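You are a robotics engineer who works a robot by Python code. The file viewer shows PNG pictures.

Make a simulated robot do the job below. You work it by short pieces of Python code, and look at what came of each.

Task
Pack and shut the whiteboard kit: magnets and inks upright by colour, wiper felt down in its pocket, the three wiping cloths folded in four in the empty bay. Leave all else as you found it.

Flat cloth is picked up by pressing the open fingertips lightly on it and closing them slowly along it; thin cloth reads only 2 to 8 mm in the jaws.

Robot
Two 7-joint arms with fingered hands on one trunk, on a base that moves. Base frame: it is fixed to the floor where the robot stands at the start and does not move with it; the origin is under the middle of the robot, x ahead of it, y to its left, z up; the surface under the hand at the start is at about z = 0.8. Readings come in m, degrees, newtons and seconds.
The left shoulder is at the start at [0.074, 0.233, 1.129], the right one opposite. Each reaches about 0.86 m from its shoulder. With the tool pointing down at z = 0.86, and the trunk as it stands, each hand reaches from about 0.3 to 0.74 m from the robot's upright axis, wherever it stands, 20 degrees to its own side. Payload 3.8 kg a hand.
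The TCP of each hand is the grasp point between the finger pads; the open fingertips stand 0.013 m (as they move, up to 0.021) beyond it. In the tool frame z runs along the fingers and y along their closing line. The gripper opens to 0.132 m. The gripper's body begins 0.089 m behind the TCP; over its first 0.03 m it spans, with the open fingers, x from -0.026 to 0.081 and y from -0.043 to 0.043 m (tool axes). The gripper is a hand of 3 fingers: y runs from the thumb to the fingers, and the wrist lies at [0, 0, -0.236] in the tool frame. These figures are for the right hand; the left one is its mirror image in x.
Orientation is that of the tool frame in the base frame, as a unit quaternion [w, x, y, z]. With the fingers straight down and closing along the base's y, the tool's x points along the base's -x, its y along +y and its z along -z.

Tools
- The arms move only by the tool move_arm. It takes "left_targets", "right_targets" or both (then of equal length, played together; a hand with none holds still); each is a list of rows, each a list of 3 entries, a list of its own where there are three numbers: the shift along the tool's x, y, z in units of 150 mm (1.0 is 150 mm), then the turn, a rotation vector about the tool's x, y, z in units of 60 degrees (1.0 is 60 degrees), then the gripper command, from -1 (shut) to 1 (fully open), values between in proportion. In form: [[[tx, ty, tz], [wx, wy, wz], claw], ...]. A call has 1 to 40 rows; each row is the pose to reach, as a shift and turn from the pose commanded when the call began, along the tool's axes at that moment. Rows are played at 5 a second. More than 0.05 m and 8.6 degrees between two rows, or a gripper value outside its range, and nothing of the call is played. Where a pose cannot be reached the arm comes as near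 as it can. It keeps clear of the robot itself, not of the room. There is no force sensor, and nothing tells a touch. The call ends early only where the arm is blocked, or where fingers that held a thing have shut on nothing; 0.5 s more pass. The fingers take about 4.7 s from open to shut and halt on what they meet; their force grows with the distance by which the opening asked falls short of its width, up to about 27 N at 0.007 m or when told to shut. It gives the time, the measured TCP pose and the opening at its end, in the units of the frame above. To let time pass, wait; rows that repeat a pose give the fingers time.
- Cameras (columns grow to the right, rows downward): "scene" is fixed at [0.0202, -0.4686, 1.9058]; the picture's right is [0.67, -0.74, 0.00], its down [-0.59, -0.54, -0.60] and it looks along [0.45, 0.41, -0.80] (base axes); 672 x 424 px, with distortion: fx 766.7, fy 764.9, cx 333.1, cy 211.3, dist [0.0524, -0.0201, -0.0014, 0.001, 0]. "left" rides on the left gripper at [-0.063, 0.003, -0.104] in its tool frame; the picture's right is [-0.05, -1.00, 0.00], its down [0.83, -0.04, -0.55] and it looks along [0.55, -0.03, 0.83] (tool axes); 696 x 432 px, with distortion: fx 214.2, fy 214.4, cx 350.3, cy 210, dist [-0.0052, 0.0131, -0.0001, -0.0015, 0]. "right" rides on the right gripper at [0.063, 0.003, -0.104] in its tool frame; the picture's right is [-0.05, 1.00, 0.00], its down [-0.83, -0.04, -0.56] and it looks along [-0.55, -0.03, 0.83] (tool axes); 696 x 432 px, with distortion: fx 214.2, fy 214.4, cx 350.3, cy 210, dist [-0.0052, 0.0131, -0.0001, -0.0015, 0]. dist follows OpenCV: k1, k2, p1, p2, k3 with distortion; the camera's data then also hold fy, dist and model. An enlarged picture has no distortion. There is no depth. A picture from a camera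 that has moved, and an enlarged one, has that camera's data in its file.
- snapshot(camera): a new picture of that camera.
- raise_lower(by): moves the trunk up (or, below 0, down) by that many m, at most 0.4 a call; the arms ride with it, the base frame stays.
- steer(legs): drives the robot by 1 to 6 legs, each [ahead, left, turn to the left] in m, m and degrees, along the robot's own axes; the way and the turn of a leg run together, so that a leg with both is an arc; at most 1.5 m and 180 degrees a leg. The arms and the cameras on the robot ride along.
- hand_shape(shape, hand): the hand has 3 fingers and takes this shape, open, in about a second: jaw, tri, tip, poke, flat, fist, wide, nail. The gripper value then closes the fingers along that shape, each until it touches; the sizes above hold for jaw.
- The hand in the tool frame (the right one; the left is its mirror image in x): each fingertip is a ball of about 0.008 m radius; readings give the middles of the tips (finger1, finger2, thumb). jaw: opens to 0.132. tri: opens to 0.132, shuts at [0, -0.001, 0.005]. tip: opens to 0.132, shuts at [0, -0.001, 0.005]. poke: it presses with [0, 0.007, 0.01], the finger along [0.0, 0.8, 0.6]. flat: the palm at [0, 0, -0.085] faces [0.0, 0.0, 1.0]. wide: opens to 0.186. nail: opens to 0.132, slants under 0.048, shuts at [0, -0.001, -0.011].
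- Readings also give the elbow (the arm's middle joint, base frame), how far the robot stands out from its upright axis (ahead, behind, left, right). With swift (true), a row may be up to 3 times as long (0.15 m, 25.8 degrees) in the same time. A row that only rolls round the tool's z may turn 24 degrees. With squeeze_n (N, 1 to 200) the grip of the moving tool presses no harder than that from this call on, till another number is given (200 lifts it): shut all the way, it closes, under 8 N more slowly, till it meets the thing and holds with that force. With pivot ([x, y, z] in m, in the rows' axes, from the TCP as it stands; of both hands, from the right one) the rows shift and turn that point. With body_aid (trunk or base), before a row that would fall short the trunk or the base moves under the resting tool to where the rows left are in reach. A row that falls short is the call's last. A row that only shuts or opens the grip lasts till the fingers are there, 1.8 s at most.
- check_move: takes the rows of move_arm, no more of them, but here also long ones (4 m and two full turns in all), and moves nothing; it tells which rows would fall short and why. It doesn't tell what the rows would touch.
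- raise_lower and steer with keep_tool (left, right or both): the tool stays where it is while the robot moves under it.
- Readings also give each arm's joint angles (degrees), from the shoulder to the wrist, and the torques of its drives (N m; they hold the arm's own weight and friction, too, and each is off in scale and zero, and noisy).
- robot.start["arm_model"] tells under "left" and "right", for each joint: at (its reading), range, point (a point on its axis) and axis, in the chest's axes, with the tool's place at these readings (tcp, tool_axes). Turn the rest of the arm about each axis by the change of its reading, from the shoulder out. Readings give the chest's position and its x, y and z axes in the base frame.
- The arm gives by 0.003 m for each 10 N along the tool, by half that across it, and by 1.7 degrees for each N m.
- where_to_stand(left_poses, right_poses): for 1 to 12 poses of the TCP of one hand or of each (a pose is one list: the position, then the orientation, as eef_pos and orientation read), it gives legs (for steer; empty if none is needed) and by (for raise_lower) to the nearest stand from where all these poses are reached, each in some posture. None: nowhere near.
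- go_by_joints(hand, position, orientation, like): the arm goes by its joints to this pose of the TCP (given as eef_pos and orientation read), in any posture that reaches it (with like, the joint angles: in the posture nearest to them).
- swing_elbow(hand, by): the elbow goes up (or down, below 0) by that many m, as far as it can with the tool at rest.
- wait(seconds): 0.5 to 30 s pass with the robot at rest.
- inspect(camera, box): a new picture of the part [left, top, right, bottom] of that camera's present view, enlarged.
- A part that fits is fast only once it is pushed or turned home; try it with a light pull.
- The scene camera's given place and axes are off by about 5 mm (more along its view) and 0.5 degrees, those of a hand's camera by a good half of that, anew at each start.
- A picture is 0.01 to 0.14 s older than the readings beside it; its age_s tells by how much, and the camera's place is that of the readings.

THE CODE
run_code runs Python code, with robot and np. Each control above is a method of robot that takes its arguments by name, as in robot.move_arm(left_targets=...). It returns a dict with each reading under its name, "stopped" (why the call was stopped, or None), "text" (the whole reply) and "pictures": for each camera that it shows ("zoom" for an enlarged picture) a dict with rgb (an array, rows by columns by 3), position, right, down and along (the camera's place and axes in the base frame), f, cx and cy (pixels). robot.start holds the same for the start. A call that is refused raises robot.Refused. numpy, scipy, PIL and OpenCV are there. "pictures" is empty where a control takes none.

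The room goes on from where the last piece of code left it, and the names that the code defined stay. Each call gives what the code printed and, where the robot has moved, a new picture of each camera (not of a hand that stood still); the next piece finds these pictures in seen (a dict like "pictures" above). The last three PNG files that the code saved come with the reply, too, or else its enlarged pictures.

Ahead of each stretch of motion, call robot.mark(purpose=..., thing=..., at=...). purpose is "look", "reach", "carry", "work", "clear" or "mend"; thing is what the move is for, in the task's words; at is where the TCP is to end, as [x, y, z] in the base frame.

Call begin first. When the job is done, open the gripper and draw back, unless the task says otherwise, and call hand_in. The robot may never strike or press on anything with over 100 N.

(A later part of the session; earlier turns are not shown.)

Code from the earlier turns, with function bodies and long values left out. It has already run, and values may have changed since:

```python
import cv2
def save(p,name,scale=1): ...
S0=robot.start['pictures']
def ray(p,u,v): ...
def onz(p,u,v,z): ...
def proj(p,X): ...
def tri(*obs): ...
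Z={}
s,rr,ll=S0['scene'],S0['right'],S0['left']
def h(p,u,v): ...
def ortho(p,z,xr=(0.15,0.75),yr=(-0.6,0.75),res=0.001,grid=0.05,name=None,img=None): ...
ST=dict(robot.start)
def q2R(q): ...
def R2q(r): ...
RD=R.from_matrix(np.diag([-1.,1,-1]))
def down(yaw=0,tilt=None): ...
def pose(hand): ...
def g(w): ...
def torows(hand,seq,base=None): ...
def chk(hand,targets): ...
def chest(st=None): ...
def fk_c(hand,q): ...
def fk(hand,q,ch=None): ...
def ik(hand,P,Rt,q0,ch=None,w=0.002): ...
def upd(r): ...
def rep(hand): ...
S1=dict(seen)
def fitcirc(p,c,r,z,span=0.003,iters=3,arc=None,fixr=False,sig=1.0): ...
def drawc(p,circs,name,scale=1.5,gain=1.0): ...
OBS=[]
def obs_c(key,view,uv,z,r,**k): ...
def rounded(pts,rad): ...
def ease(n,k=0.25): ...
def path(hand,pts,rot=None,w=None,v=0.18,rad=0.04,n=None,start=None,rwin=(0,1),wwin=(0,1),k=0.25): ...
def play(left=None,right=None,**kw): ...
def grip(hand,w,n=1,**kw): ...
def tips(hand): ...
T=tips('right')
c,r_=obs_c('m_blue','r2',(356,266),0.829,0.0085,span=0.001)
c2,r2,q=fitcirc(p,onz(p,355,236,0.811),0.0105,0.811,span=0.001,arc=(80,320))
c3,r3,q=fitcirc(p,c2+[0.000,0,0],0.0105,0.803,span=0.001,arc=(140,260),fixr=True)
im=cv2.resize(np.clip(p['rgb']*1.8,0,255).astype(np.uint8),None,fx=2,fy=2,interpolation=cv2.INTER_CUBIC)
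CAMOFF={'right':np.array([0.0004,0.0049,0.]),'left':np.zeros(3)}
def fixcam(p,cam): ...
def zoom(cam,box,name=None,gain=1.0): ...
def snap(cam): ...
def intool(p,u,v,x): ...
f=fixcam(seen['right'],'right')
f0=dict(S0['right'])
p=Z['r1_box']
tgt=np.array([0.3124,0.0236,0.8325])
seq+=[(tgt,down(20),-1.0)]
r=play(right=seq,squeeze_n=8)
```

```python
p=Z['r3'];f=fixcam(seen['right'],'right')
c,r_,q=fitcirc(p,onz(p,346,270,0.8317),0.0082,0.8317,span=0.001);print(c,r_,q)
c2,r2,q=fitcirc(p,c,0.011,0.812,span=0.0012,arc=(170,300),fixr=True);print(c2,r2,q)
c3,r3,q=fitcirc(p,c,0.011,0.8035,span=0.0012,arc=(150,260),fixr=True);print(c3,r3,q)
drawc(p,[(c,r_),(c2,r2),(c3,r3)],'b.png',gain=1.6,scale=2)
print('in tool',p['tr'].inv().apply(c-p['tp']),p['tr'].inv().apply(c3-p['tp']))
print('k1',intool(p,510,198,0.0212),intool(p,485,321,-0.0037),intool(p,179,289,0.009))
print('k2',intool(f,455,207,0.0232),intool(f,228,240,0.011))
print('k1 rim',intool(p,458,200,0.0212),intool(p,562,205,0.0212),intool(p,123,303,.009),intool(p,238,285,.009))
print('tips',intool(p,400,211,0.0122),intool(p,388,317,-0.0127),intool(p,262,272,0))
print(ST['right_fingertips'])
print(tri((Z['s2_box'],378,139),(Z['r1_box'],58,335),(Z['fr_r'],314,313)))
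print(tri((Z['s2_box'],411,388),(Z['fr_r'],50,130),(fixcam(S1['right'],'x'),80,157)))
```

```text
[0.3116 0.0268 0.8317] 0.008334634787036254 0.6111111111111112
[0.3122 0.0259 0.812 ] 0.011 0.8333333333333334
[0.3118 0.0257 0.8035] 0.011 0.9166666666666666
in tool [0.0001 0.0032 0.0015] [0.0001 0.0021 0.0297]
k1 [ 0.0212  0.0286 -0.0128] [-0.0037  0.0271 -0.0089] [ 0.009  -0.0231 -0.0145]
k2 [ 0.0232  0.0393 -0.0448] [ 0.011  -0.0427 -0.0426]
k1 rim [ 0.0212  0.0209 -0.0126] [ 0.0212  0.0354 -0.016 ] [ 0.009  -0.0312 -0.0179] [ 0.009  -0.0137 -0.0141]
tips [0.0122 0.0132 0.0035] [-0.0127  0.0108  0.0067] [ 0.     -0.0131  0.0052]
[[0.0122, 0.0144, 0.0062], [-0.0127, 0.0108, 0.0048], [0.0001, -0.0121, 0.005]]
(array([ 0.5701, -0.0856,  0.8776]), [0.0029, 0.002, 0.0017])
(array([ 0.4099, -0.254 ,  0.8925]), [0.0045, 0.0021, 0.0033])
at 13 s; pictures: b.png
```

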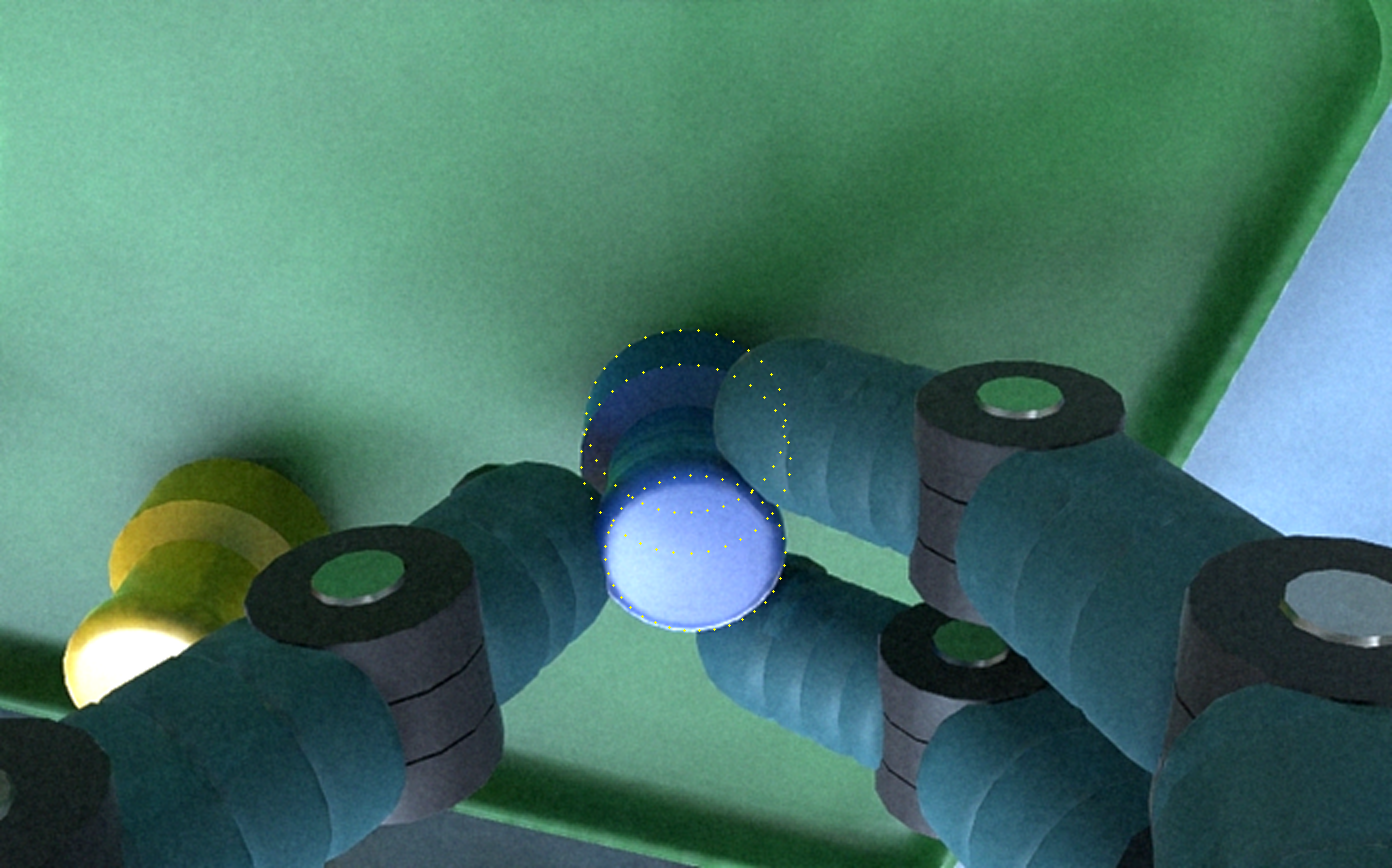

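```python
FO=0.8638
H={'blue':np.array([0.4451,-0.0526]),'green':np.array([0.4451,-0.0126]),'yel':np.array([0.4451,0.0274]),'red':np.array([0.4451,0.0674])}
IH={'blue':np.array([0.5434,-0.0478]),'red':np.array([0.5434,0.0073]),'black':np.array([0.5434,0.0623])}
def handpts(yf=0.0126,yt=-0.0125):
    out=[]
    for x,y,sg in((0.012,yf,1),(-0.012,yf,1),(0,yt,-1)):
        a=abs(y);k1=a+0.0135-(a-0.012)*0.12;k2=0.041+(a-0.012)*0.45
        P=np.array([[x,y,0.005],[x,sg*k1,-0.0135],[x,sg*k2,-0.045],[x,sg*0.034,-0.095]]);rad=[0.008,0.0092,0.0108,0.012]
        for i in range(3):
            for t in np.linspace(0,1,10): out.append([*(P[i]*(1-t)+P[i+1]*t),rad[i]*(1-t)+rad[i+1]*t])
    return np.array(out)
WALLS=[((0.410,-0.255,0.8),(0.4140,0.095,0.892)),((0.410,0.0918,0.8),(0.58,0.095,0.892)),((0.410,-0.083,0.8),(0.58,-0.0796,0.878)),((0.576,-0.255,0.8),(0.58,0.095,0.895)),((0.41,-0.08,0.8),(0.58,0.095,FO))]
def clear(tp,tr,hp,cyl=(),walls=WALLS):
    P=tp+tr.apply(hp[:,:3]);d=[]
    for lo,hi in walls: d.append((np.linalg.norm(np.maximum(np.maximum(np.array(lo)-P,P-np.array(hi)),0),axis=1)-hp[:,3]).min())
    for c,r,top in cyl: d.append((np.hypot(np.maximum(np.linalg.norm(P[:,:2]-c,axis=1)-r,0),np.maximum(P[:,2]-top,0))-hp[:,3]).min())
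    return min(d)
hp=handpts(0.0126+0.004,-0.0125-0.004)
placed=[]
for k in('blue','green','yel','red'):
    print(k)
    for dep in(0.002,0.005,0.008,0.0105):
        row=[]
        for yaw in range(-30,211,15):
            tr=down(yaw);tp=np.array([*H[k],FO-dep])-tr.apply([0,0.0025,0.0297])
            row.append(int(round(1000*clear(tp,tr,hp,placed))))
        print('  ',dep,dict(zip(range(-30,211,15),row)))
    placed.append((H[k],0.0085,FO+0.0185))
```

```text
blue
   0.002 {-30: 6, -15: 4, 0: 4, 15: 4, 30: 2, 45: 0, 60: 0, 75: 0, 90: 2, 105: 0, 120: 0, 135: 0, 150: 2, 165: 5, 180: 7, 195: 5, 210: 4}
   0.005 {-30: 4, -15: 2, 0: 2, 15: 2, 30: 1, 45: -1, 60: -2, 75: -2, 90: 0, 105: -2, 120: -2, 135: -1, 150: 1, 165: 4, 180: 6, 195: 4, 210: 2}
   0.008 {-30: 2, -15: 0, 0: 0, 15: 0, 30: 0, 45: -3, 60: -4, 75: -3, 90: -2, 105: -3, 120: -4, 135: -3, 150: 0, 165: 2, 180: 4, 195: 2, 210: 1}
   0.0105 {-30: 1, -15: -1, 0: -2, 15: -1, 30: -1, 45: -4, 60: -5, 75: -5, 90: -3, 105: -5, 120: -5, 135: -4, 150: -1, 165: 0, 180: 2, 195: 0, 210: -1}
green
   0.002 {-30: 9, -15: 6, 0: 4, 15: 6, 30: 2, 45: 0, 60: 0, 75: 0, 90: 2, 105: 0, 120: 0, 135: 0, 150: 2, 165: 6, 180: 11, 195: 7, 210: 5}
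   0.005 {-30: 8, -15: 4, 0: 3, 15: 4, 30: 1, 45: -1, 60: -2, 75: -2, 90: 0, 105: -2, 120: -2, 135: -1, 150: 1, 165: 5, 180: 9, 195: 5, 210: 4}
   0.008 {-30: 7, -15: 2, 0: 1, 15: 2, 30: 0, 45: -3, 60: -4, 75: -3, 90: -2, 105: -3, 120: -4, 135: -3, 150: 0, 165: 4, 180: 7, 195: 4, 210: 2}
   0.0105 {-30: 6, -15: 1, 0: -1, 15: 1, 30: -1, 45: -4, 60: -5, 75: -5, 90: -3, 105: -5, 120: -5, 135: -4, 150: -1, 165: 2, 180: 6, 195: 2, 210: 1}
yel
   0.002 {-30: 9, -15: 6, 0: 4, 15: 6, 30: 2, 45: 0, 60: 0, 75: 0, 90: 2, 105: 0, 120: 0, 135: 0, 150: 2, 165: 6, 180: 11, 195: 7, 210: 5}
   0.005 {-30: 8, -15: 4, 0: 3, 15: 4, 30: 1, 45: -1, 60: -2, 75: -2, 90: 0, 105: -2, 120: -2, 135: -1, 150: 1, 165: 5, 180: 9, 195: 5, 210: 4}
   0.008 {-30: 7, -15: 2, 0: 1, 15: 2, 30: 0, 45: -3, 60: -4, 75: -3, 90: -2, 105: -3, 120: -4, 135: -3, 150: 0, 165: 4, 180: 7, 195: 4, 210: 2}
   0.0105 {-30: 6, -15: 1, 0: -1, 15: 1, 30: -1, 45: -4, 60: -5, 75: -5, 90: -3, 105: -5, 120: -5, 135: -4, 150: -1, 165: 2, 180: 6, 195: 2, 210: 1}
red
   0.002 {-30: -6, -15: -5, 0: -3, 15: -5, 30: -6, 45: -5, 60: -4, 75: 0, 90: 2, 105: 0, 120: 0, 135: -1, 150: -5, 165: -6, 180: -7, 195: -6, 210: -5}
   0.005 {-30: -7, -15: -7, 0: -5, 15: -7, 30: -7, 45: -7, 60: -5, 75: -2, 90: 0, 105: -2, 120: -2, 135: -3, 150: -6, 165: -8, 180: -9, 195: -8, 210: -6}
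   0.008 {-30: -9, -15: -8, 0: -7, 15: -8, 30: -9, 45: -8, 60: -6, 75: -3, 90: -2, 105: -3, 120: -4, 135: -4, 150: -8, 165: -9, 180: -9, 195: -9, 210: -8}
   0.0105 {-30: -9, -15: -9, 0: -8, 15: -9, 30: -9, 45: -9, 60: -7, 75: -5, 90: -3, 105: -5, 120: -5, 135: -5, 150: -9, 165: -9, 180: -9, 195: -9, 210: -9}
at 13 s; pictures: none, as the robot has not moved
```

```python
def carry_to(xy,yaw,off,zbot,ztop,hand='right',v=0.2):
    tr=down(yaw);tp=np.array([*xy,zbot])-tr.apply(off);p0,_=pose(hand)
    return play(**{hand:path(hand,[[p0[0],p0[1],ztop],[tp[0],tp[1],ztop],tp],rot=tr,v=v,rad=0.035,rwin=(0.12,0.9))})
robot.mark(purpose='carry',thing='blue magnet',at=[0.445,-0.055,0.888])
r=carry_to(H['blue'],15,[0,0.0025,0.0297],FO+0.014,0.955)
Z['r4']=zoom('right',[280,110,440,240],'a.png',1.8)
print(ST['right_fingertips'])
```

```text
right t 15.7 pos [ 0.445  -0.0557  0.9069] err_mm [-0.7 -0.7 -0.6] rot [-0.1 -0.2 15.1] w 0.008
[[0.0119, 0.0141, 0.005], [-0.0127, 0.0108, 0.0048], [0.0001, -0.0121, 0.005]]
at 16 s; pictures: scene, right, a.png
```

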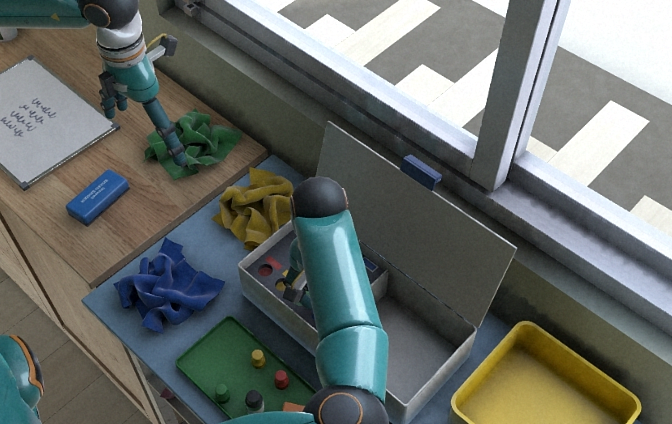

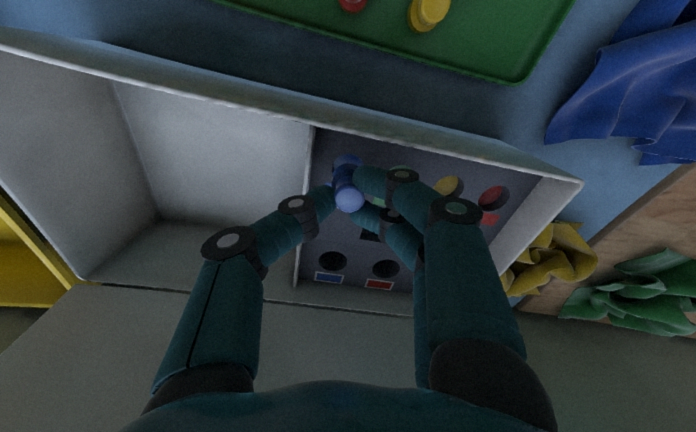

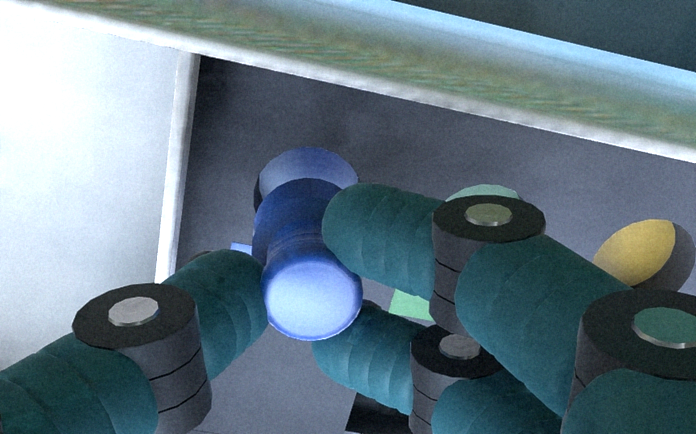

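```python
Z['r4b']=zoom('right',[410,160,530,230]);p=Z['r4b']
cr,rr2,q=fitcirc(p,H['red'],0.012,FO,span=0.003);print('red',cr,rr2,q)
cy,ry,q=fitcirc(p,H['yel'],0.012,FO,span=0.002,arc=(60,240),fixr=True);print('yel',cy,ry,q)
p=Z['r4']
ch_,rh,q=fitcirc(p,H['blue'],0.012,FO,span=0.002,arc=(130,290),fixr=True);print('blue',ch_,rh,q)
zb=p['tp'][2]-0.0297
cb,rb,q=fitcirc(p,p['tp']+p['tr'].apply([0,0.0022,0.0297]),0.011,zb,span=0.001,arc=(170,270),fixr=True);print('foot',cb,q)
ct,rt,q=fitcirc(p,cb,0.0083,zb+0.0282,span=0.0012);print('top',ct,rt,q)
drawc(p,[(ch_,rh),(cb,rb),(ct,rt)],'a.png',gain=1.7,scale=2)
drawc(Z['r4b'],[(cr,rr2),(cy,ry)],'b.png',gain=1.7,scale=1)
print(tri((fixcam(Z['r1_box'],'x')|{'position':Z['r1_box']['position']+down(20).apply(CAMOFF['right'])},*[o[2:] for o in OBS if o[:2]==('h_red','r1_box')][0]),(Z['r4b'],*proj(Z['r4b'],cr)[0])))
```

```text
red [0.444  0.0651 0.8638] 0.011944682797709737 0.9305555555555556
yel [0.444  0.0255 0.8638] 0.012 0.9333333333333333
blue [ 0.444  -0.0539  0.8638] 0.012 0.9333333333333333
foot [ 0.4446 -0.0537  0.8772] 0.9666666666666667
top [ 0.4447 -0.0527  0.9054] 0.008146230034955099 0.7777777777777778
(array([0.4454, 0.0673, 0.8622]), [0.0008, 0.0008])
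at 16 s; pictures: a.png, b.png
```

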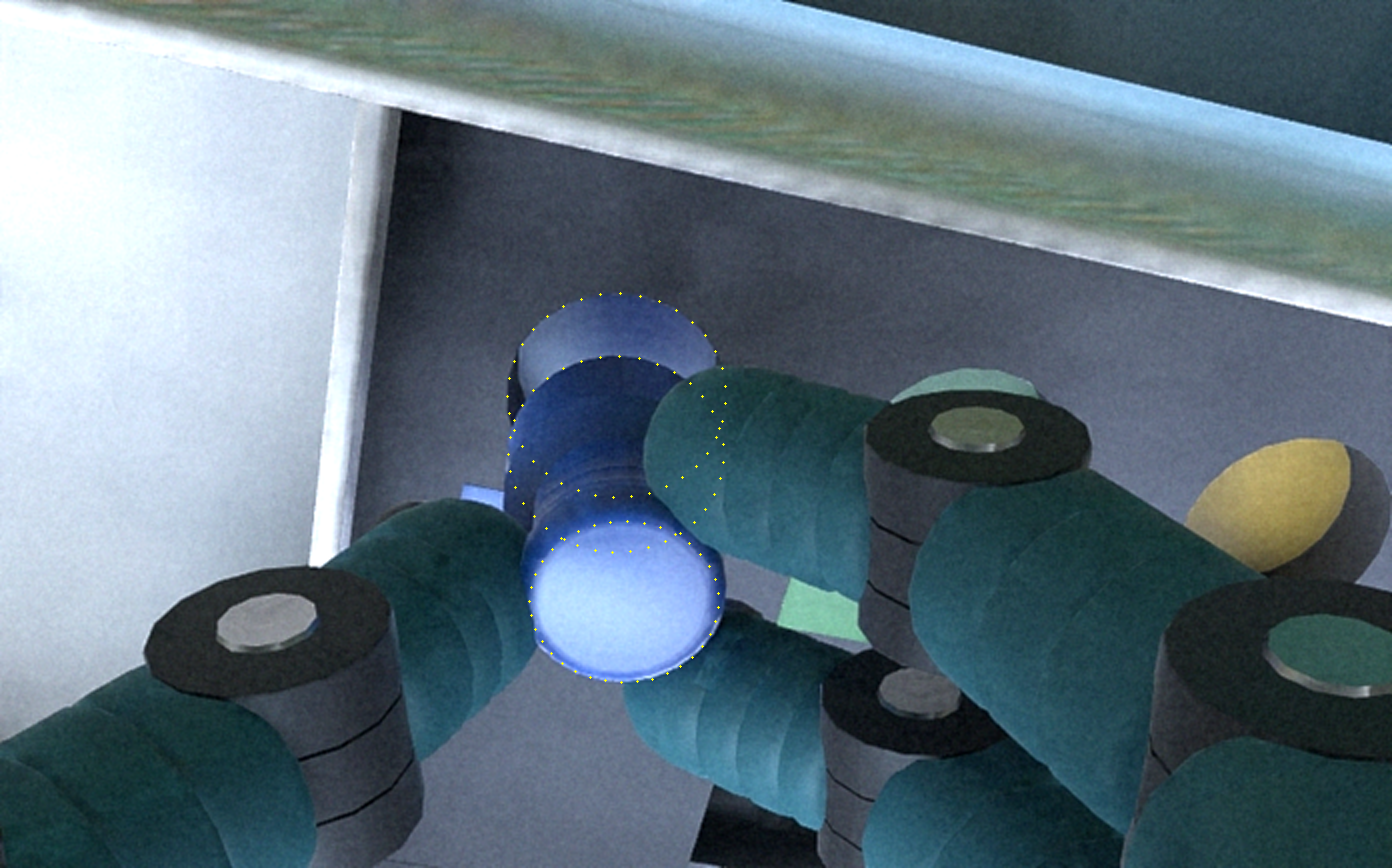

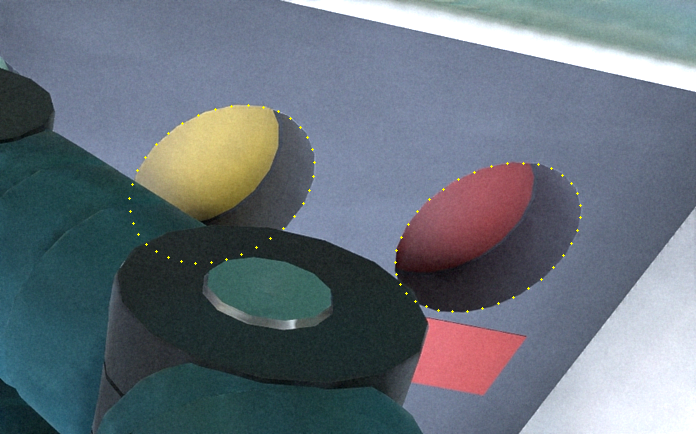

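```python
FO=0.8626
H={'blue':np.array([0.4445,-0.0538]),'green':np.array([0.4445,-0.0138]),'yel':np.array([0.4445,0.0262]),'red':np.array([0.4445,0.0662])}
p0,r0=pose('right')
r=play(right=path('right',[p0+[-0.0001,-0.0001,-0.0205]],n=5))
Z['r5']=zoom('right',[280,110,440,240],'a.png',1.8)
print(ST['right_fingertips'])
```

```text
right t 16.9 pos [ 0.4451 -0.056   0.886 ] err_mm [ 0.2 -0.2 -0.4] rot [-0.1 -0.3 15.1] w 0.008
[[0.0119, 0.0141, 0.005], [-0.0127, 0.0108, 0.0048], [0.0001, -0.0121, 0.005]]
at 17 s; pictures: scene, right, a.png
```

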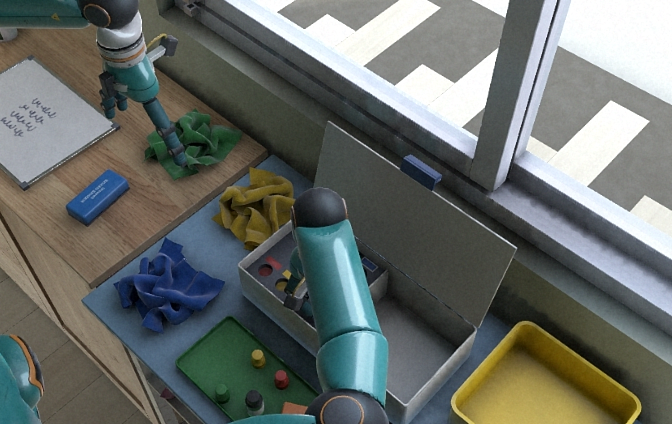

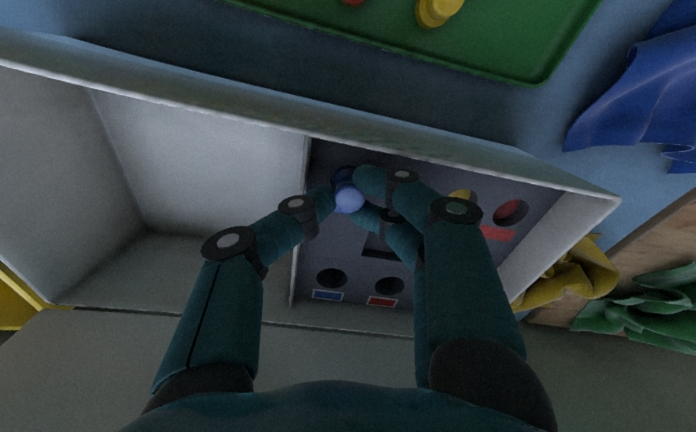

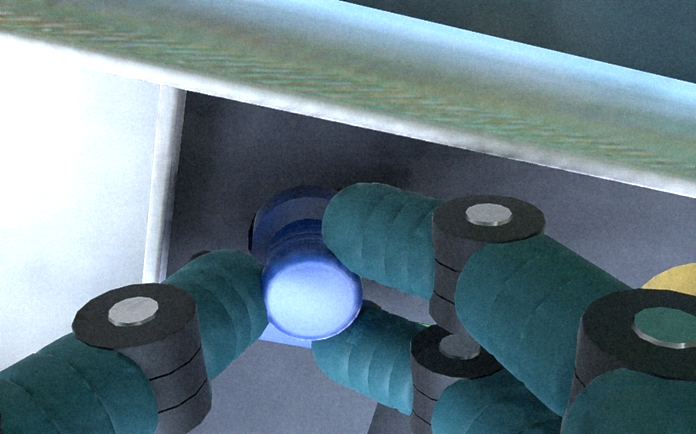

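```python
def release_and_go(xy,yaw,zh,w_rel,w_next,thing,zg,ztop=0.935,hand='right'):
    robot.mark(purpose='clear',thing='the part just set',at=(pose(hand)[0]+[0,0,0.04]).tolist())
    grip(hand,w_rel)
    p0,_=pose(hand);tr=down(yaw)
    robot.mark(purpose='reach',thing=thing,at=[float(xy[0]),float(xy[1]),zg])
    return play(**{hand:path(hand,[[p0[0],p0[1],ztop],[xy[0],xy[1],ztop],[xy[0],xy[1],zh]],rot=tr,w=w_next,v=0.2,rad=0.03,rwin=(0.15,0.85),wwin=(0.3,0.9))})
cor=down(20).apply(CAMOFF['right'])[:2]
M={k:v+cor for k,v in dict(yel=np.array([0.3442,-0.0241]),red=np.array([0.3447,-0.0759]),green=np.array([0.2679,-0.0260])).items()}
print(M)
xy=M['green']-down(50).apply([0,0.003,0])[:2]
r=release_and_go(xy,50,0.862,0.017,0.030,'green magnet',0.833)
def boxat(cam,P,half=(70,60)):
    f=snap(cam);u,v=proj(f,P)[0];Wd,Hh=f['rgb'].shape[1],f['rgb'].shape[0]
    u=np.clip(u,half[0],Wd-half[0]);v=np.clip(v,half[1],Hh-half[1])
    return [u-half[0],v-half[1],u+half[0],v+half[1]]
def look_mag(xy):
    p=zoom('right',boxat('right',[*xy,0.82],(70,50)))
    c,r_,q=fitcirc(p,xy,0.0083,0.8317,span=0.0025,fixr=True)
    yaw=(p['tr']*RD.inv()).as_rotvec(degrees=True)[2]
    c2,r2,q2=fitcirc(p,c,0.011,0.812,span=0.0012,arc=(yaw+90,yaw+270),fixr=True)
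    drawc(p,[(c,r_),(c2,r2)],'a.png',gain=1.6,scale=1);print('top',c,q,'base',c2,q2);return c,c2
c,c2=look_mag(M['green'])
```

```text
{'yel': array([ 0.3421, -0.0196]), 'red': array([ 0.3426, -0.0714]), 'green': array([ 0.2658, -0.0215])}
right t 18.1 pos [ 0.445  -0.0561  0.8862] err_mm [-0.1 -0.1  0.2] rot [-0.1 -0.3 15.1] w 0.0163
right t 20.6 pos [ 0.2676 -0.022   0.8626] err_mm [-0.5  1.5  0.6] rot [ 0.   0.2 49.8] w 0.0288
top [ 0.2635 -0.0206  0.8317] 0.5972222222222222 base [ 0.2643 -0.0207  0.812 ] 0.85
at 21 s; pictures: scene, right, a.png
```

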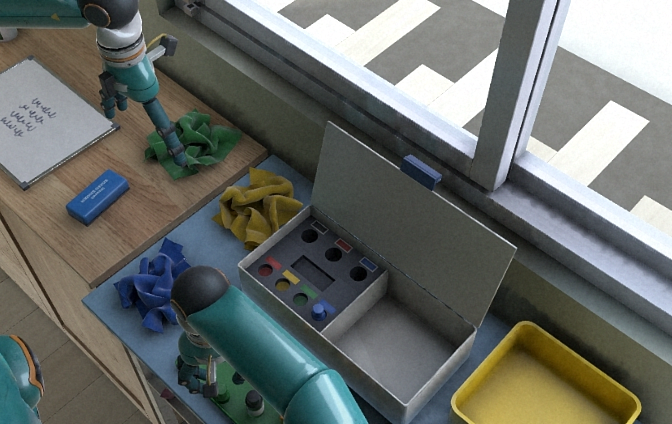

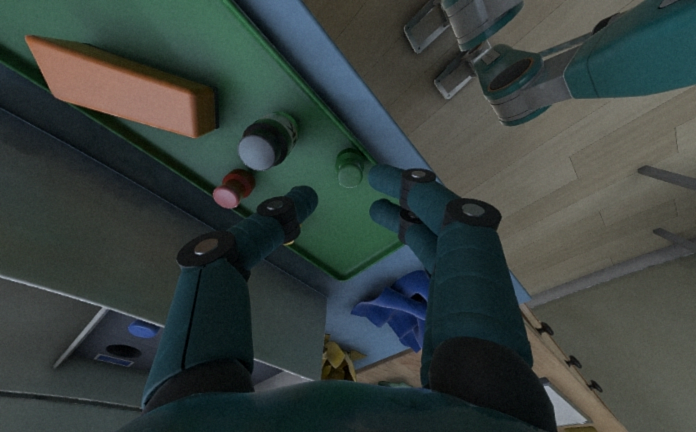

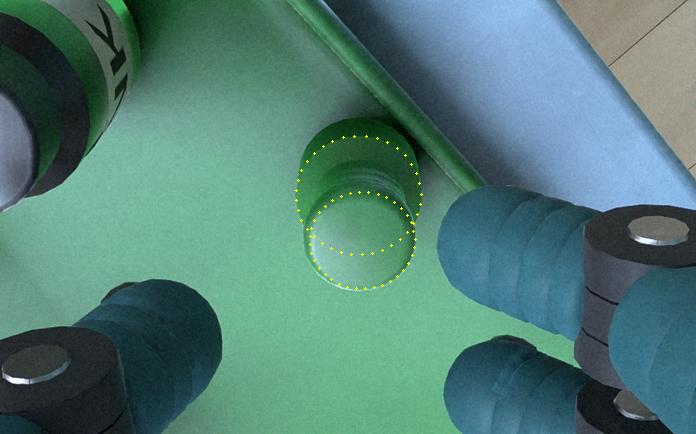

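```python
def pick(xy,yaw,z,off=(0,0.003),w=0.022,N=8,hand='right',n=5):
    tr=down(yaw);t=np.array([xy[0],xy[1],z])-tr.apply([off[0],off[1],0])
    seq=path(hand,[t],rot=tr,w=w,n=n,wwin=(0.3,1));seq+=[(t,tr,-1.0)]
    r=play(**{hand:seq},squeeze_n=N);print(ST[hand+'_fingertips']);return r
def held(zb,ro=0.011,rt=0.0083,ht=0.0282,name=None,guess=(0,0.0025)):
    p=zoom('right',[285,120,415,230]);yaw=(p['tr']*RD.inv()).as_rotvec(degrees=True)[2]
    g0=p['tp']+p['tr'].apply([guess[0],guess[1],0])
    ct,r1,q1=fitcirc(p,g0,rt,zb+ht,span=0.002,fixr=True)
    cb,r2,q2=fitcirc(p,ct,ro,zb,span=0.0015,arc=(yaw+155,yaw+255),fixr=True)
    if name: drawc(p,[(cb,ro),(ct,rt)],name,gain=1.7,scale=1)
    o=p['tr'].inv().apply(cb-p['tp']);ot=p['tr'].inv().apply(ct-p['tp'])
    print('foot in tool',o,round(q2,2),'top',ot,round(q1,2));return o
def aim(hxy,off,rh=0.012,ro=0.011,name='b.png'):
    p=zoom('right',[285,115,415,225]);yaw=(p['tr']*RD.inv()).as_rotvec(degrees=True)[2]
    ch_,_,q=fitcirc(p,hxy,rh,FO,span=0.0025,arc=(yaw+125,yaw+265),fixr=True)
    F=p['tp']+p['tr'].apply(off)
    cb,_,q2=fitcirc(p,F,ro,F[2],span=0.001,arc=(yaw+155,yaw+255),fixr=True)
    drawc(p,[(ch_,rh),(cb,ro)],name,gain=1.7,scale=1.3)
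    print('hole',ch_,round(q,2),'foot',cb,round(q2,2),'d_mm',((ch_-cb)*1000).round(1));return ch_-cb
r=pick([0.2643,-0.0205],50,0.833)
off=held(0.8035,name='a.png')
if 0.004<ST['right_width']<0.014:
    robot.mark(purpose='carry',thing='green magnet',at=[0.445,-0.016,0.888])
    r=carry_to(H['green'],12,off,FO+0.014,0.95)
    d=aim(H['green'],off)
```

```text
right t 23.4 pos [ 0.267  -0.0222  0.8337] err_mm [0.4 0.2 0.7] rot [ 0.2 -0.1 49.8] w 0.009
[[0.0116, 0.012, 0.0054], [-0.0116, 0.0106, 0.0049], [0.0003, -0.0138, 0.0038]]
foot in tool [0.0005 0.0008 0.0302] 0.9 top [0.     0.0021 0.002 ] 0.61
right t 26.0 pos [ 0.445  -0.014   0.9064] err_mm [-0.1  0.5 -0.4] rot [ 0.1  0.1 12.3] w 0.0095
hole [ 0.4449 -0.0138  0.8626] 0.93 foot [ 0.4457 -0.013   0.8762] 0.93 d_mm [ -0.8  -0.8 -13.6]
at 26 s; pictures: scene, right, a.png, b.png
```

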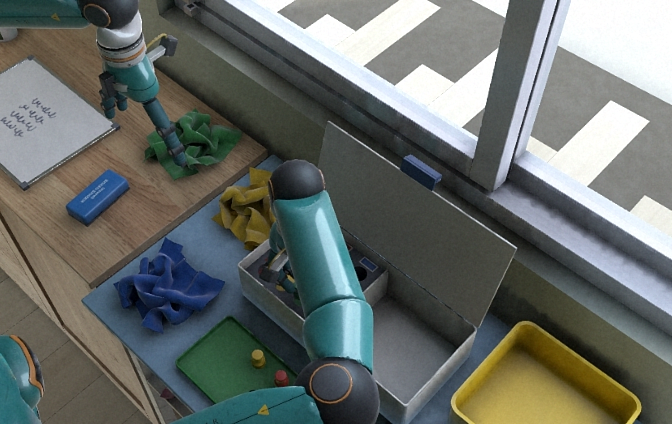

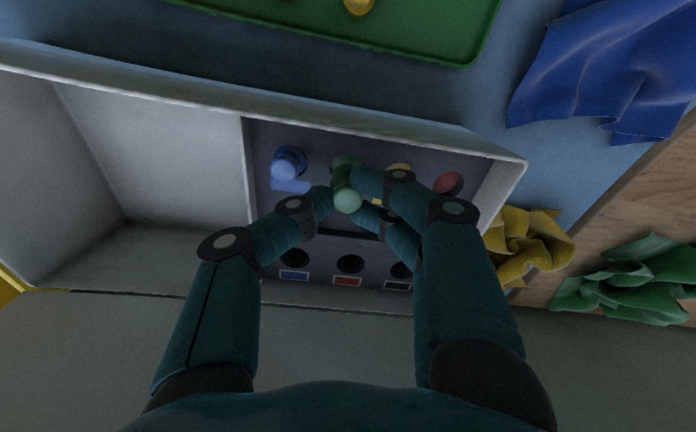

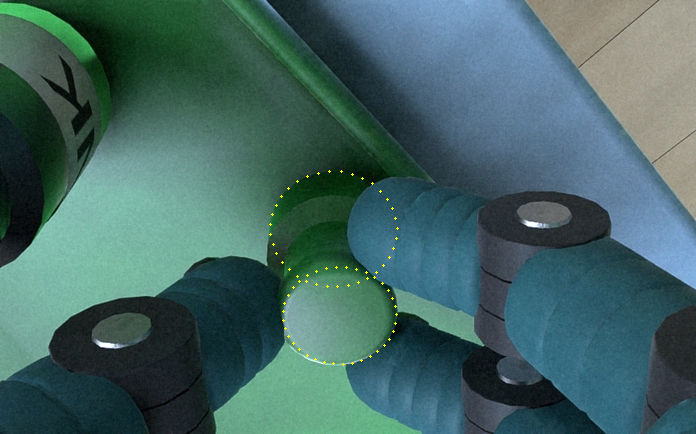

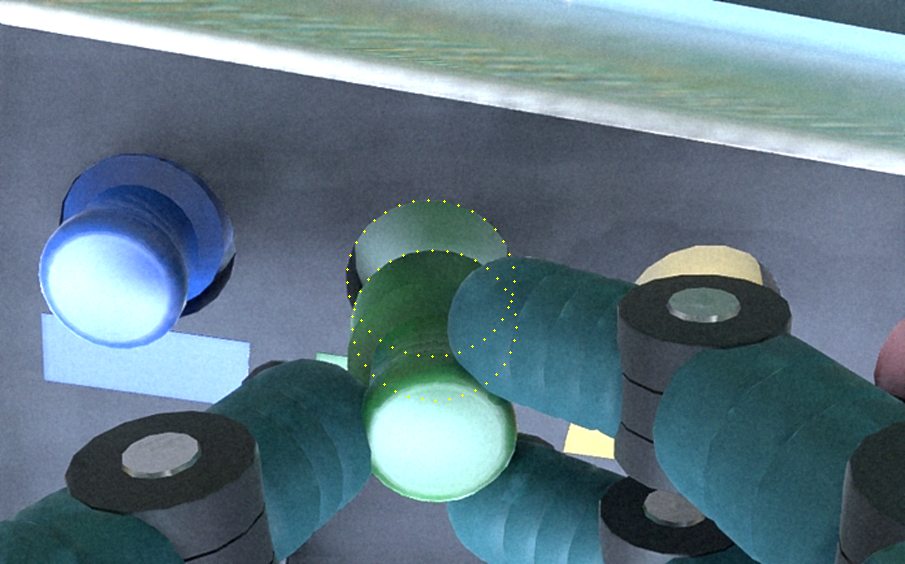

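```python
def toppos(off,ht=0.0282,rt=0.0083,name=None):
    p=zoom('right',[285,115,415,225],name,1.7);F=p['tp']+p['tr'].apply(off)
    ct,_,q=fitcirc(p,F,rt,F[2]+ht,span=0.002,fixr=True);return p['tr'].inv().apply(ct-p['tp'])
def insert(d,depth,off,ht=0.0282,rt=0.0083,n=5):
    a=toppos(off,ht,rt);p0,_=pose('right')
    play(right=path('right',[p0+[d[0],d[1],d[2]*0.5],p0+[d[0],d[1],d[2]-depth]],n=n,rad=0.003))
    b=toppos(off,ht,rt,'c.png');print('shift in hand mm',((b-a)*1000).round(1));return np.linalg.norm(b-a)<0.001
ok=insert(d,0.0055,off)
if ok:
    xy=M['yel']-down(12).apply([0,0.003,0])[:2]
    r=release_and_go(xy,12,0.862,0.017,0.030,'yellow magnet',0.833)
    c,c2=look_mag(M['yel'])
```

```text
right t 27.4 pos [ 0.4442 -0.0154  0.887 ] err_mm [-0.  -0.6 -0.3] rot [ 0.1  0.1 12.4] w 0.0095
shift in hand mm [ 0.1 -0.2 -0. ]
right t 28.7 pos [ 0.4443 -0.0153  0.8872] err_mm [0.1 0.1 0.2] rot [ 0.1  0.1 12.4] w 0.0167
right t 30.6 pos [ 0.3428 -0.022   0.8618] err_mm [ 0.   0.6 -0.2] rot [-0.2 -0.2 11.9] w 0.0277
top [ 0.3424 -0.0199  0.8317] 0.4583333333333333 base [ 0.3419 -0.0202  0.812 ] 0.9
at 31 s; pictures: scene, right, c.png, a.png
```

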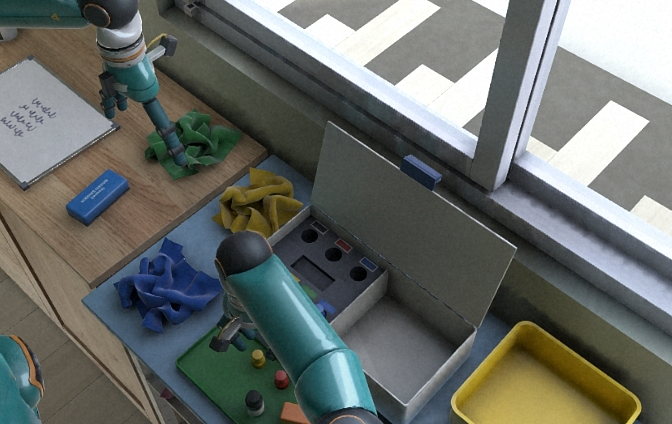

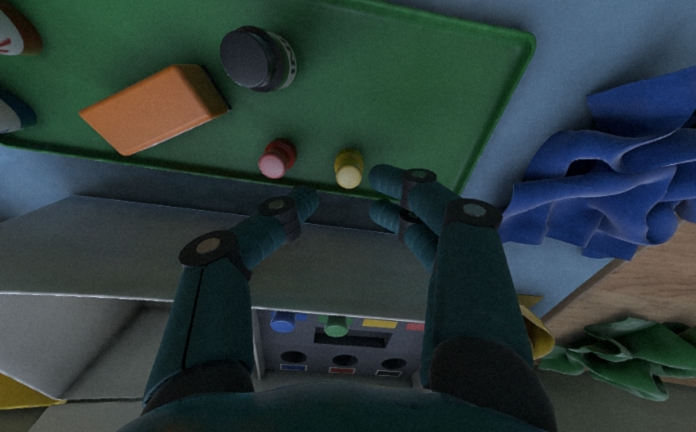

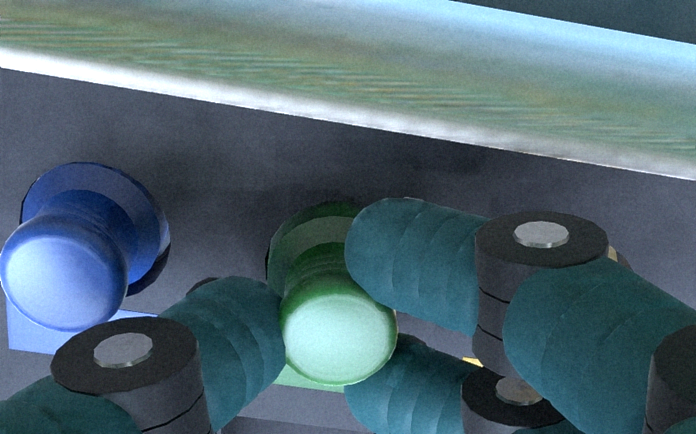

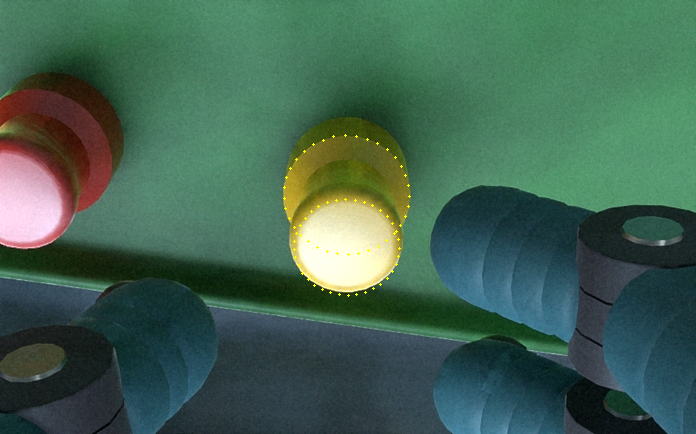

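```python
r=pick([0.3419,-0.0202],12,0.833,off=(0,0.0022))
off=held(0.8035,name='a.png')
if 0.004<ST['right_width']<0.014:
    robot.mark(purpose='carry',thing='yellow magnet',at=[0.445,0.024,0.888])
    r=carry_to(H['yel'],12,off,FO+0.014,0.95)
    d=aim(H['yel'],off)
    if np.abs(d[:2]).max()<0.002: ok=insert(d,0.0055,off)
```

```text
right t 33.2 pos [ 0.3424 -0.0221  0.833 ] err_mm [0.  0.3 0. ] rot [ 0.2  0.1 12. ] w 0.006
[[0.012, 0.0148, 0.0063], [-0.0117, 0.0116, 0.0052], [-0.0007, -0.0117, 0.0036]]
foot in tool [-0.0001  0.0023  0.0295] 1.0 top [-0.0004  0.0031  0.0013] 0.67
right t 35.5 pos [0.4452 0.0233 0.9056] err_mm [ 0.3 -0.7 -0.5] rot [-0.2  0.  11.9] w 0.0061
hole [0.4451 0.0263 0.8626] 0.9 foot [0.4451 0.0255 0.8761] 0.97 d_mm [ -0.    0.8 -13.5]
right t 36.8 pos [0.4447 0.0245 0.8868] err_mm [-0.5  0.4  0.2] rot [-0.2  0.  11.9] w 0.0062
shift in hand mm [ 0.2 -0.2  0. ]
at 37 s; pictures: scene, right, a.png, b.png, c.png
```

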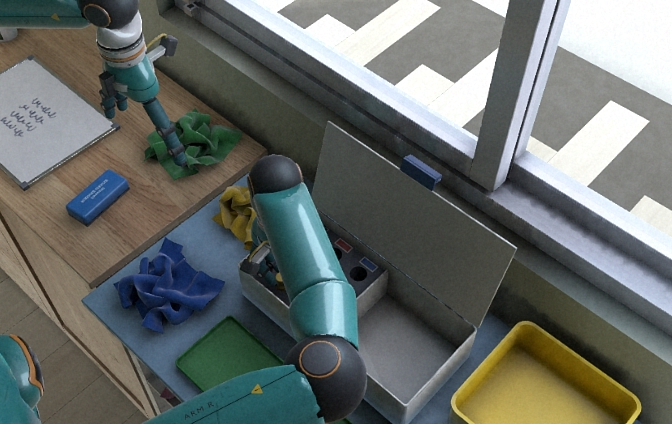

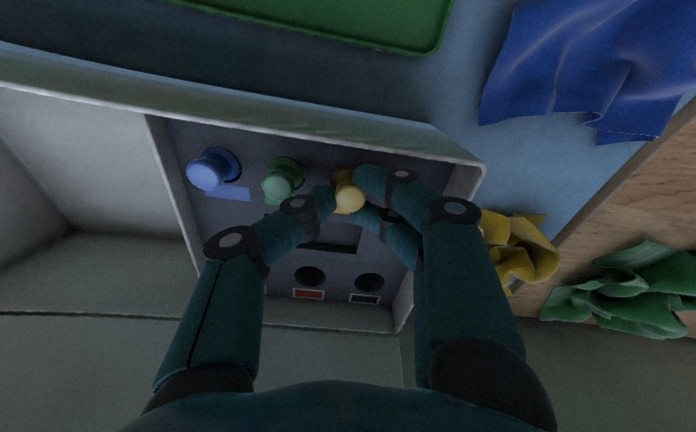

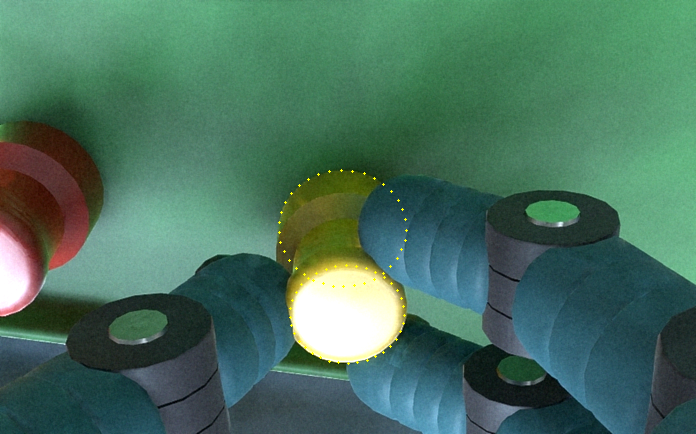

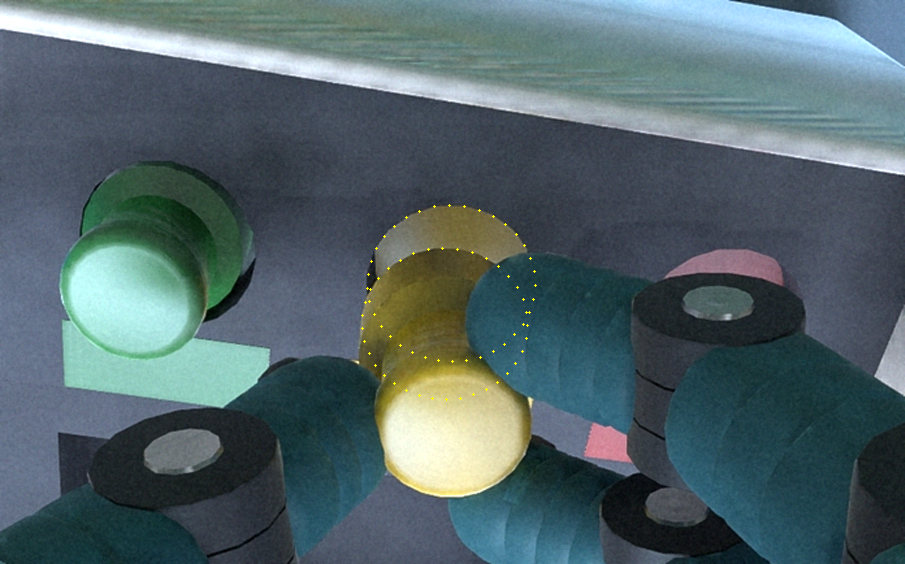

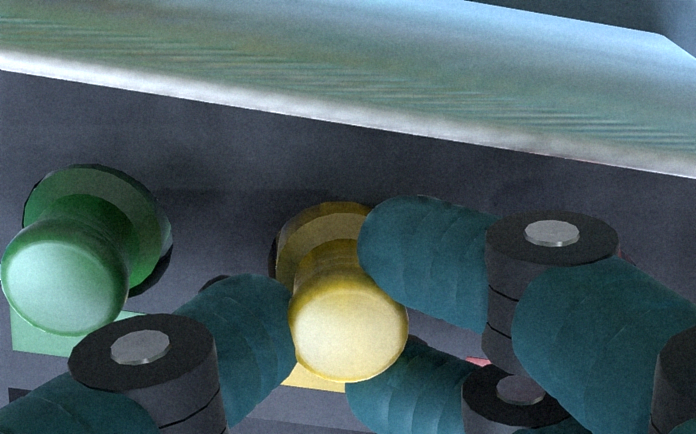

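```python
xy=M['red']-down(40).apply([0,0.0025,0])[:2]
r=release_and_go(xy,40,0.862,0.016,0.030,'red magnet',0.834)
c,c2=look_mag(M['red'])
print(chk('right',[([0.447,0.066,0.95],down(90)),([0.447,0.066,0.885],down(90))]))
```

```text
right t 37.9 pos [0.4446 0.0245 0.8872] err_mm [-0.1  0.   0.4] rot [-0.2  0.  11.9] w 0.015
right t 40.0 pos [ 0.3443 -0.0731  0.8618] err_mm [ 0.   0.2 -0.2] rot [ 0.2  0.1 39.8] w 0.0286
top [ 0.3413 -0.0704  0.8317] 0.5555555555555556 base [ 0.3411 -0.071   0.812 ] 0.9833333333333333
every row is in reach
right fingertips at the last pose, as now bent (base frame): [[0.425, 0.054, 0.88], [0.425, 0.078, 0.88], [0.471, 0.066, 0.881]]
at 40 s; pictures: scene, right, a.png
```

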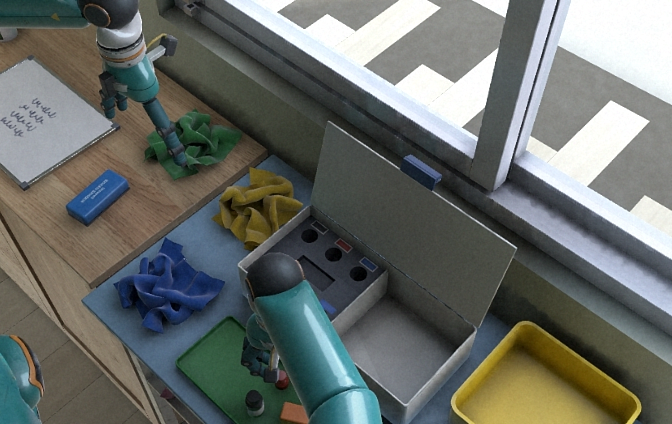

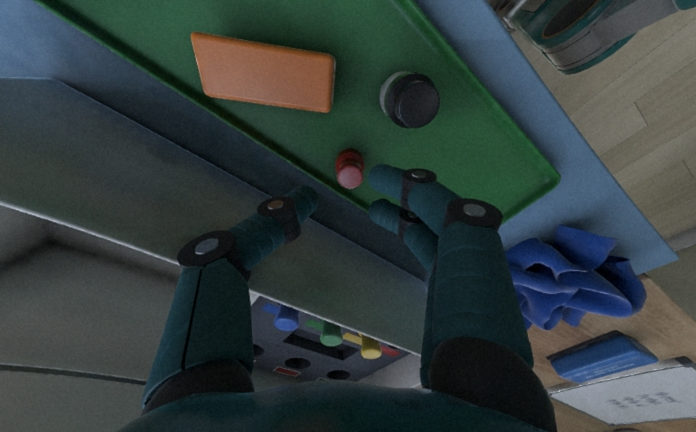

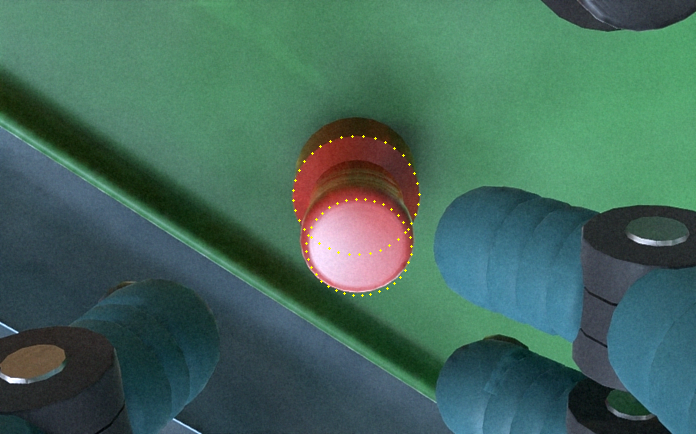

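```python
r=pick([0.3411,-0.0708],40,0.834,off=(0,0.0025))
off=held(0.8035,name='a.png')
if 0.004<ST['right_width']<0.014:
    robot.mark(purpose='carry',thing='red magnet',at=[0.447,0.066,0.89])
    r=carry_to(H['red']+[-0.001,0],90,off,FO+0.014,0.95)
    d=aim(H['red'],off)
```

```text
right t 42.8 pos [ 0.3431 -0.0729  0.8344] err_mm [ 0.4 -0.2  0.4] rot [-0.1  0.  40. ] w 0.0111
[[0.0119, 0.0138, 0.0054], [-0.0124, 0.0105, 0.0053], [0.0001, -0.0125, 0.0026]]
foot in tool [0.0001 0.0016 0.0309] 1.0 top [-0.0005  0.0028  0.0027] 0.6
right t 45.6 pos [0.4447 0.0671 0.9071] err_mm [-0.4  0.8 -0.4] rot [-0.1 -0.1 90. ] w 0.0089
hole [0.4439 0.0663 0.8626] 1.0 foot [0.4423 0.0659 0.8762] 1.0 d_mm [  1.7   0.4 -13.6]
at 46 s; pictures: scene, right, a.png, b.png
```

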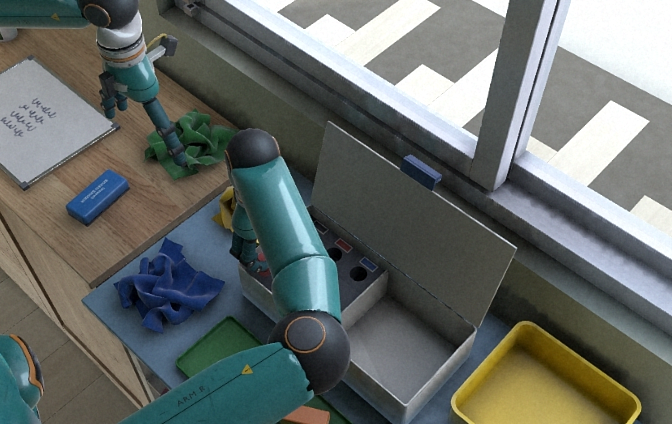

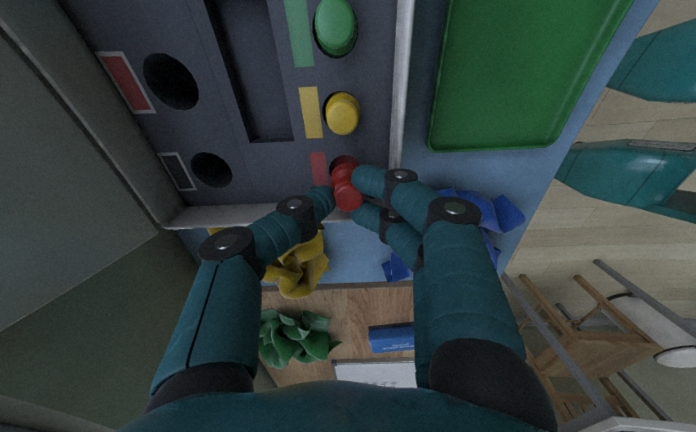

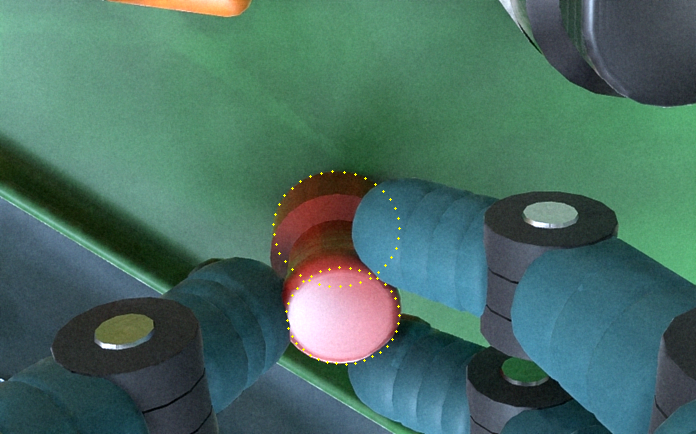

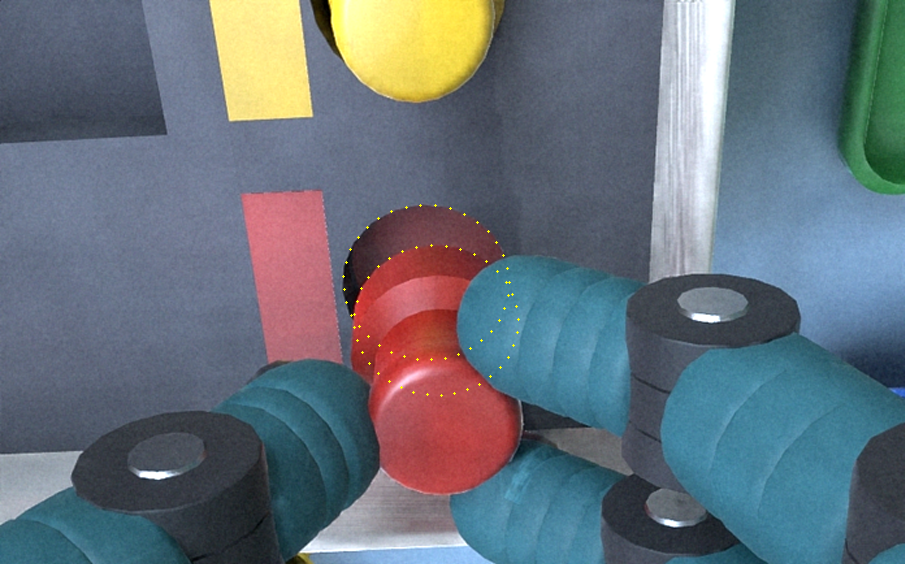

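```python
p=zoom('right',[285,115,415,225]);f=snap('right')
print('wall inner',[onz(p,655/1.3,150/1.3,z) for z in(0.888,0.892)],'outer',onz(p,722/1.3,150/1.3,0.892))
Z['pk']=zoom('right',[190,0,330,160]);Z['ih90']=zoom('right',[90,30,260,200])
print(tri((p,655/1.3,150/1.3),(Z['r4'],450,102)))
ok=insert(d,0.0035,off)
```

```text
wall inner [array([0.416 , 0.0404, 0.888 ]), array([0.4166, 0.0392, 0.892 ])] outer [0.4094 0.0396 0.892 ]
(array([ 0.4149, -0.0032,  0.9066]), [0.0366, 0.0366])
right t 47.0 pos [0.4458 0.0669 0.8906] err_mm [-0.6 -0.6  0.6] rot [-0.1 -0.1 90. ] w 0.0089
shift in hand mm [ 0.2 -0.2  0. ]
at 47 s; pictures: scene, right, c.png
```

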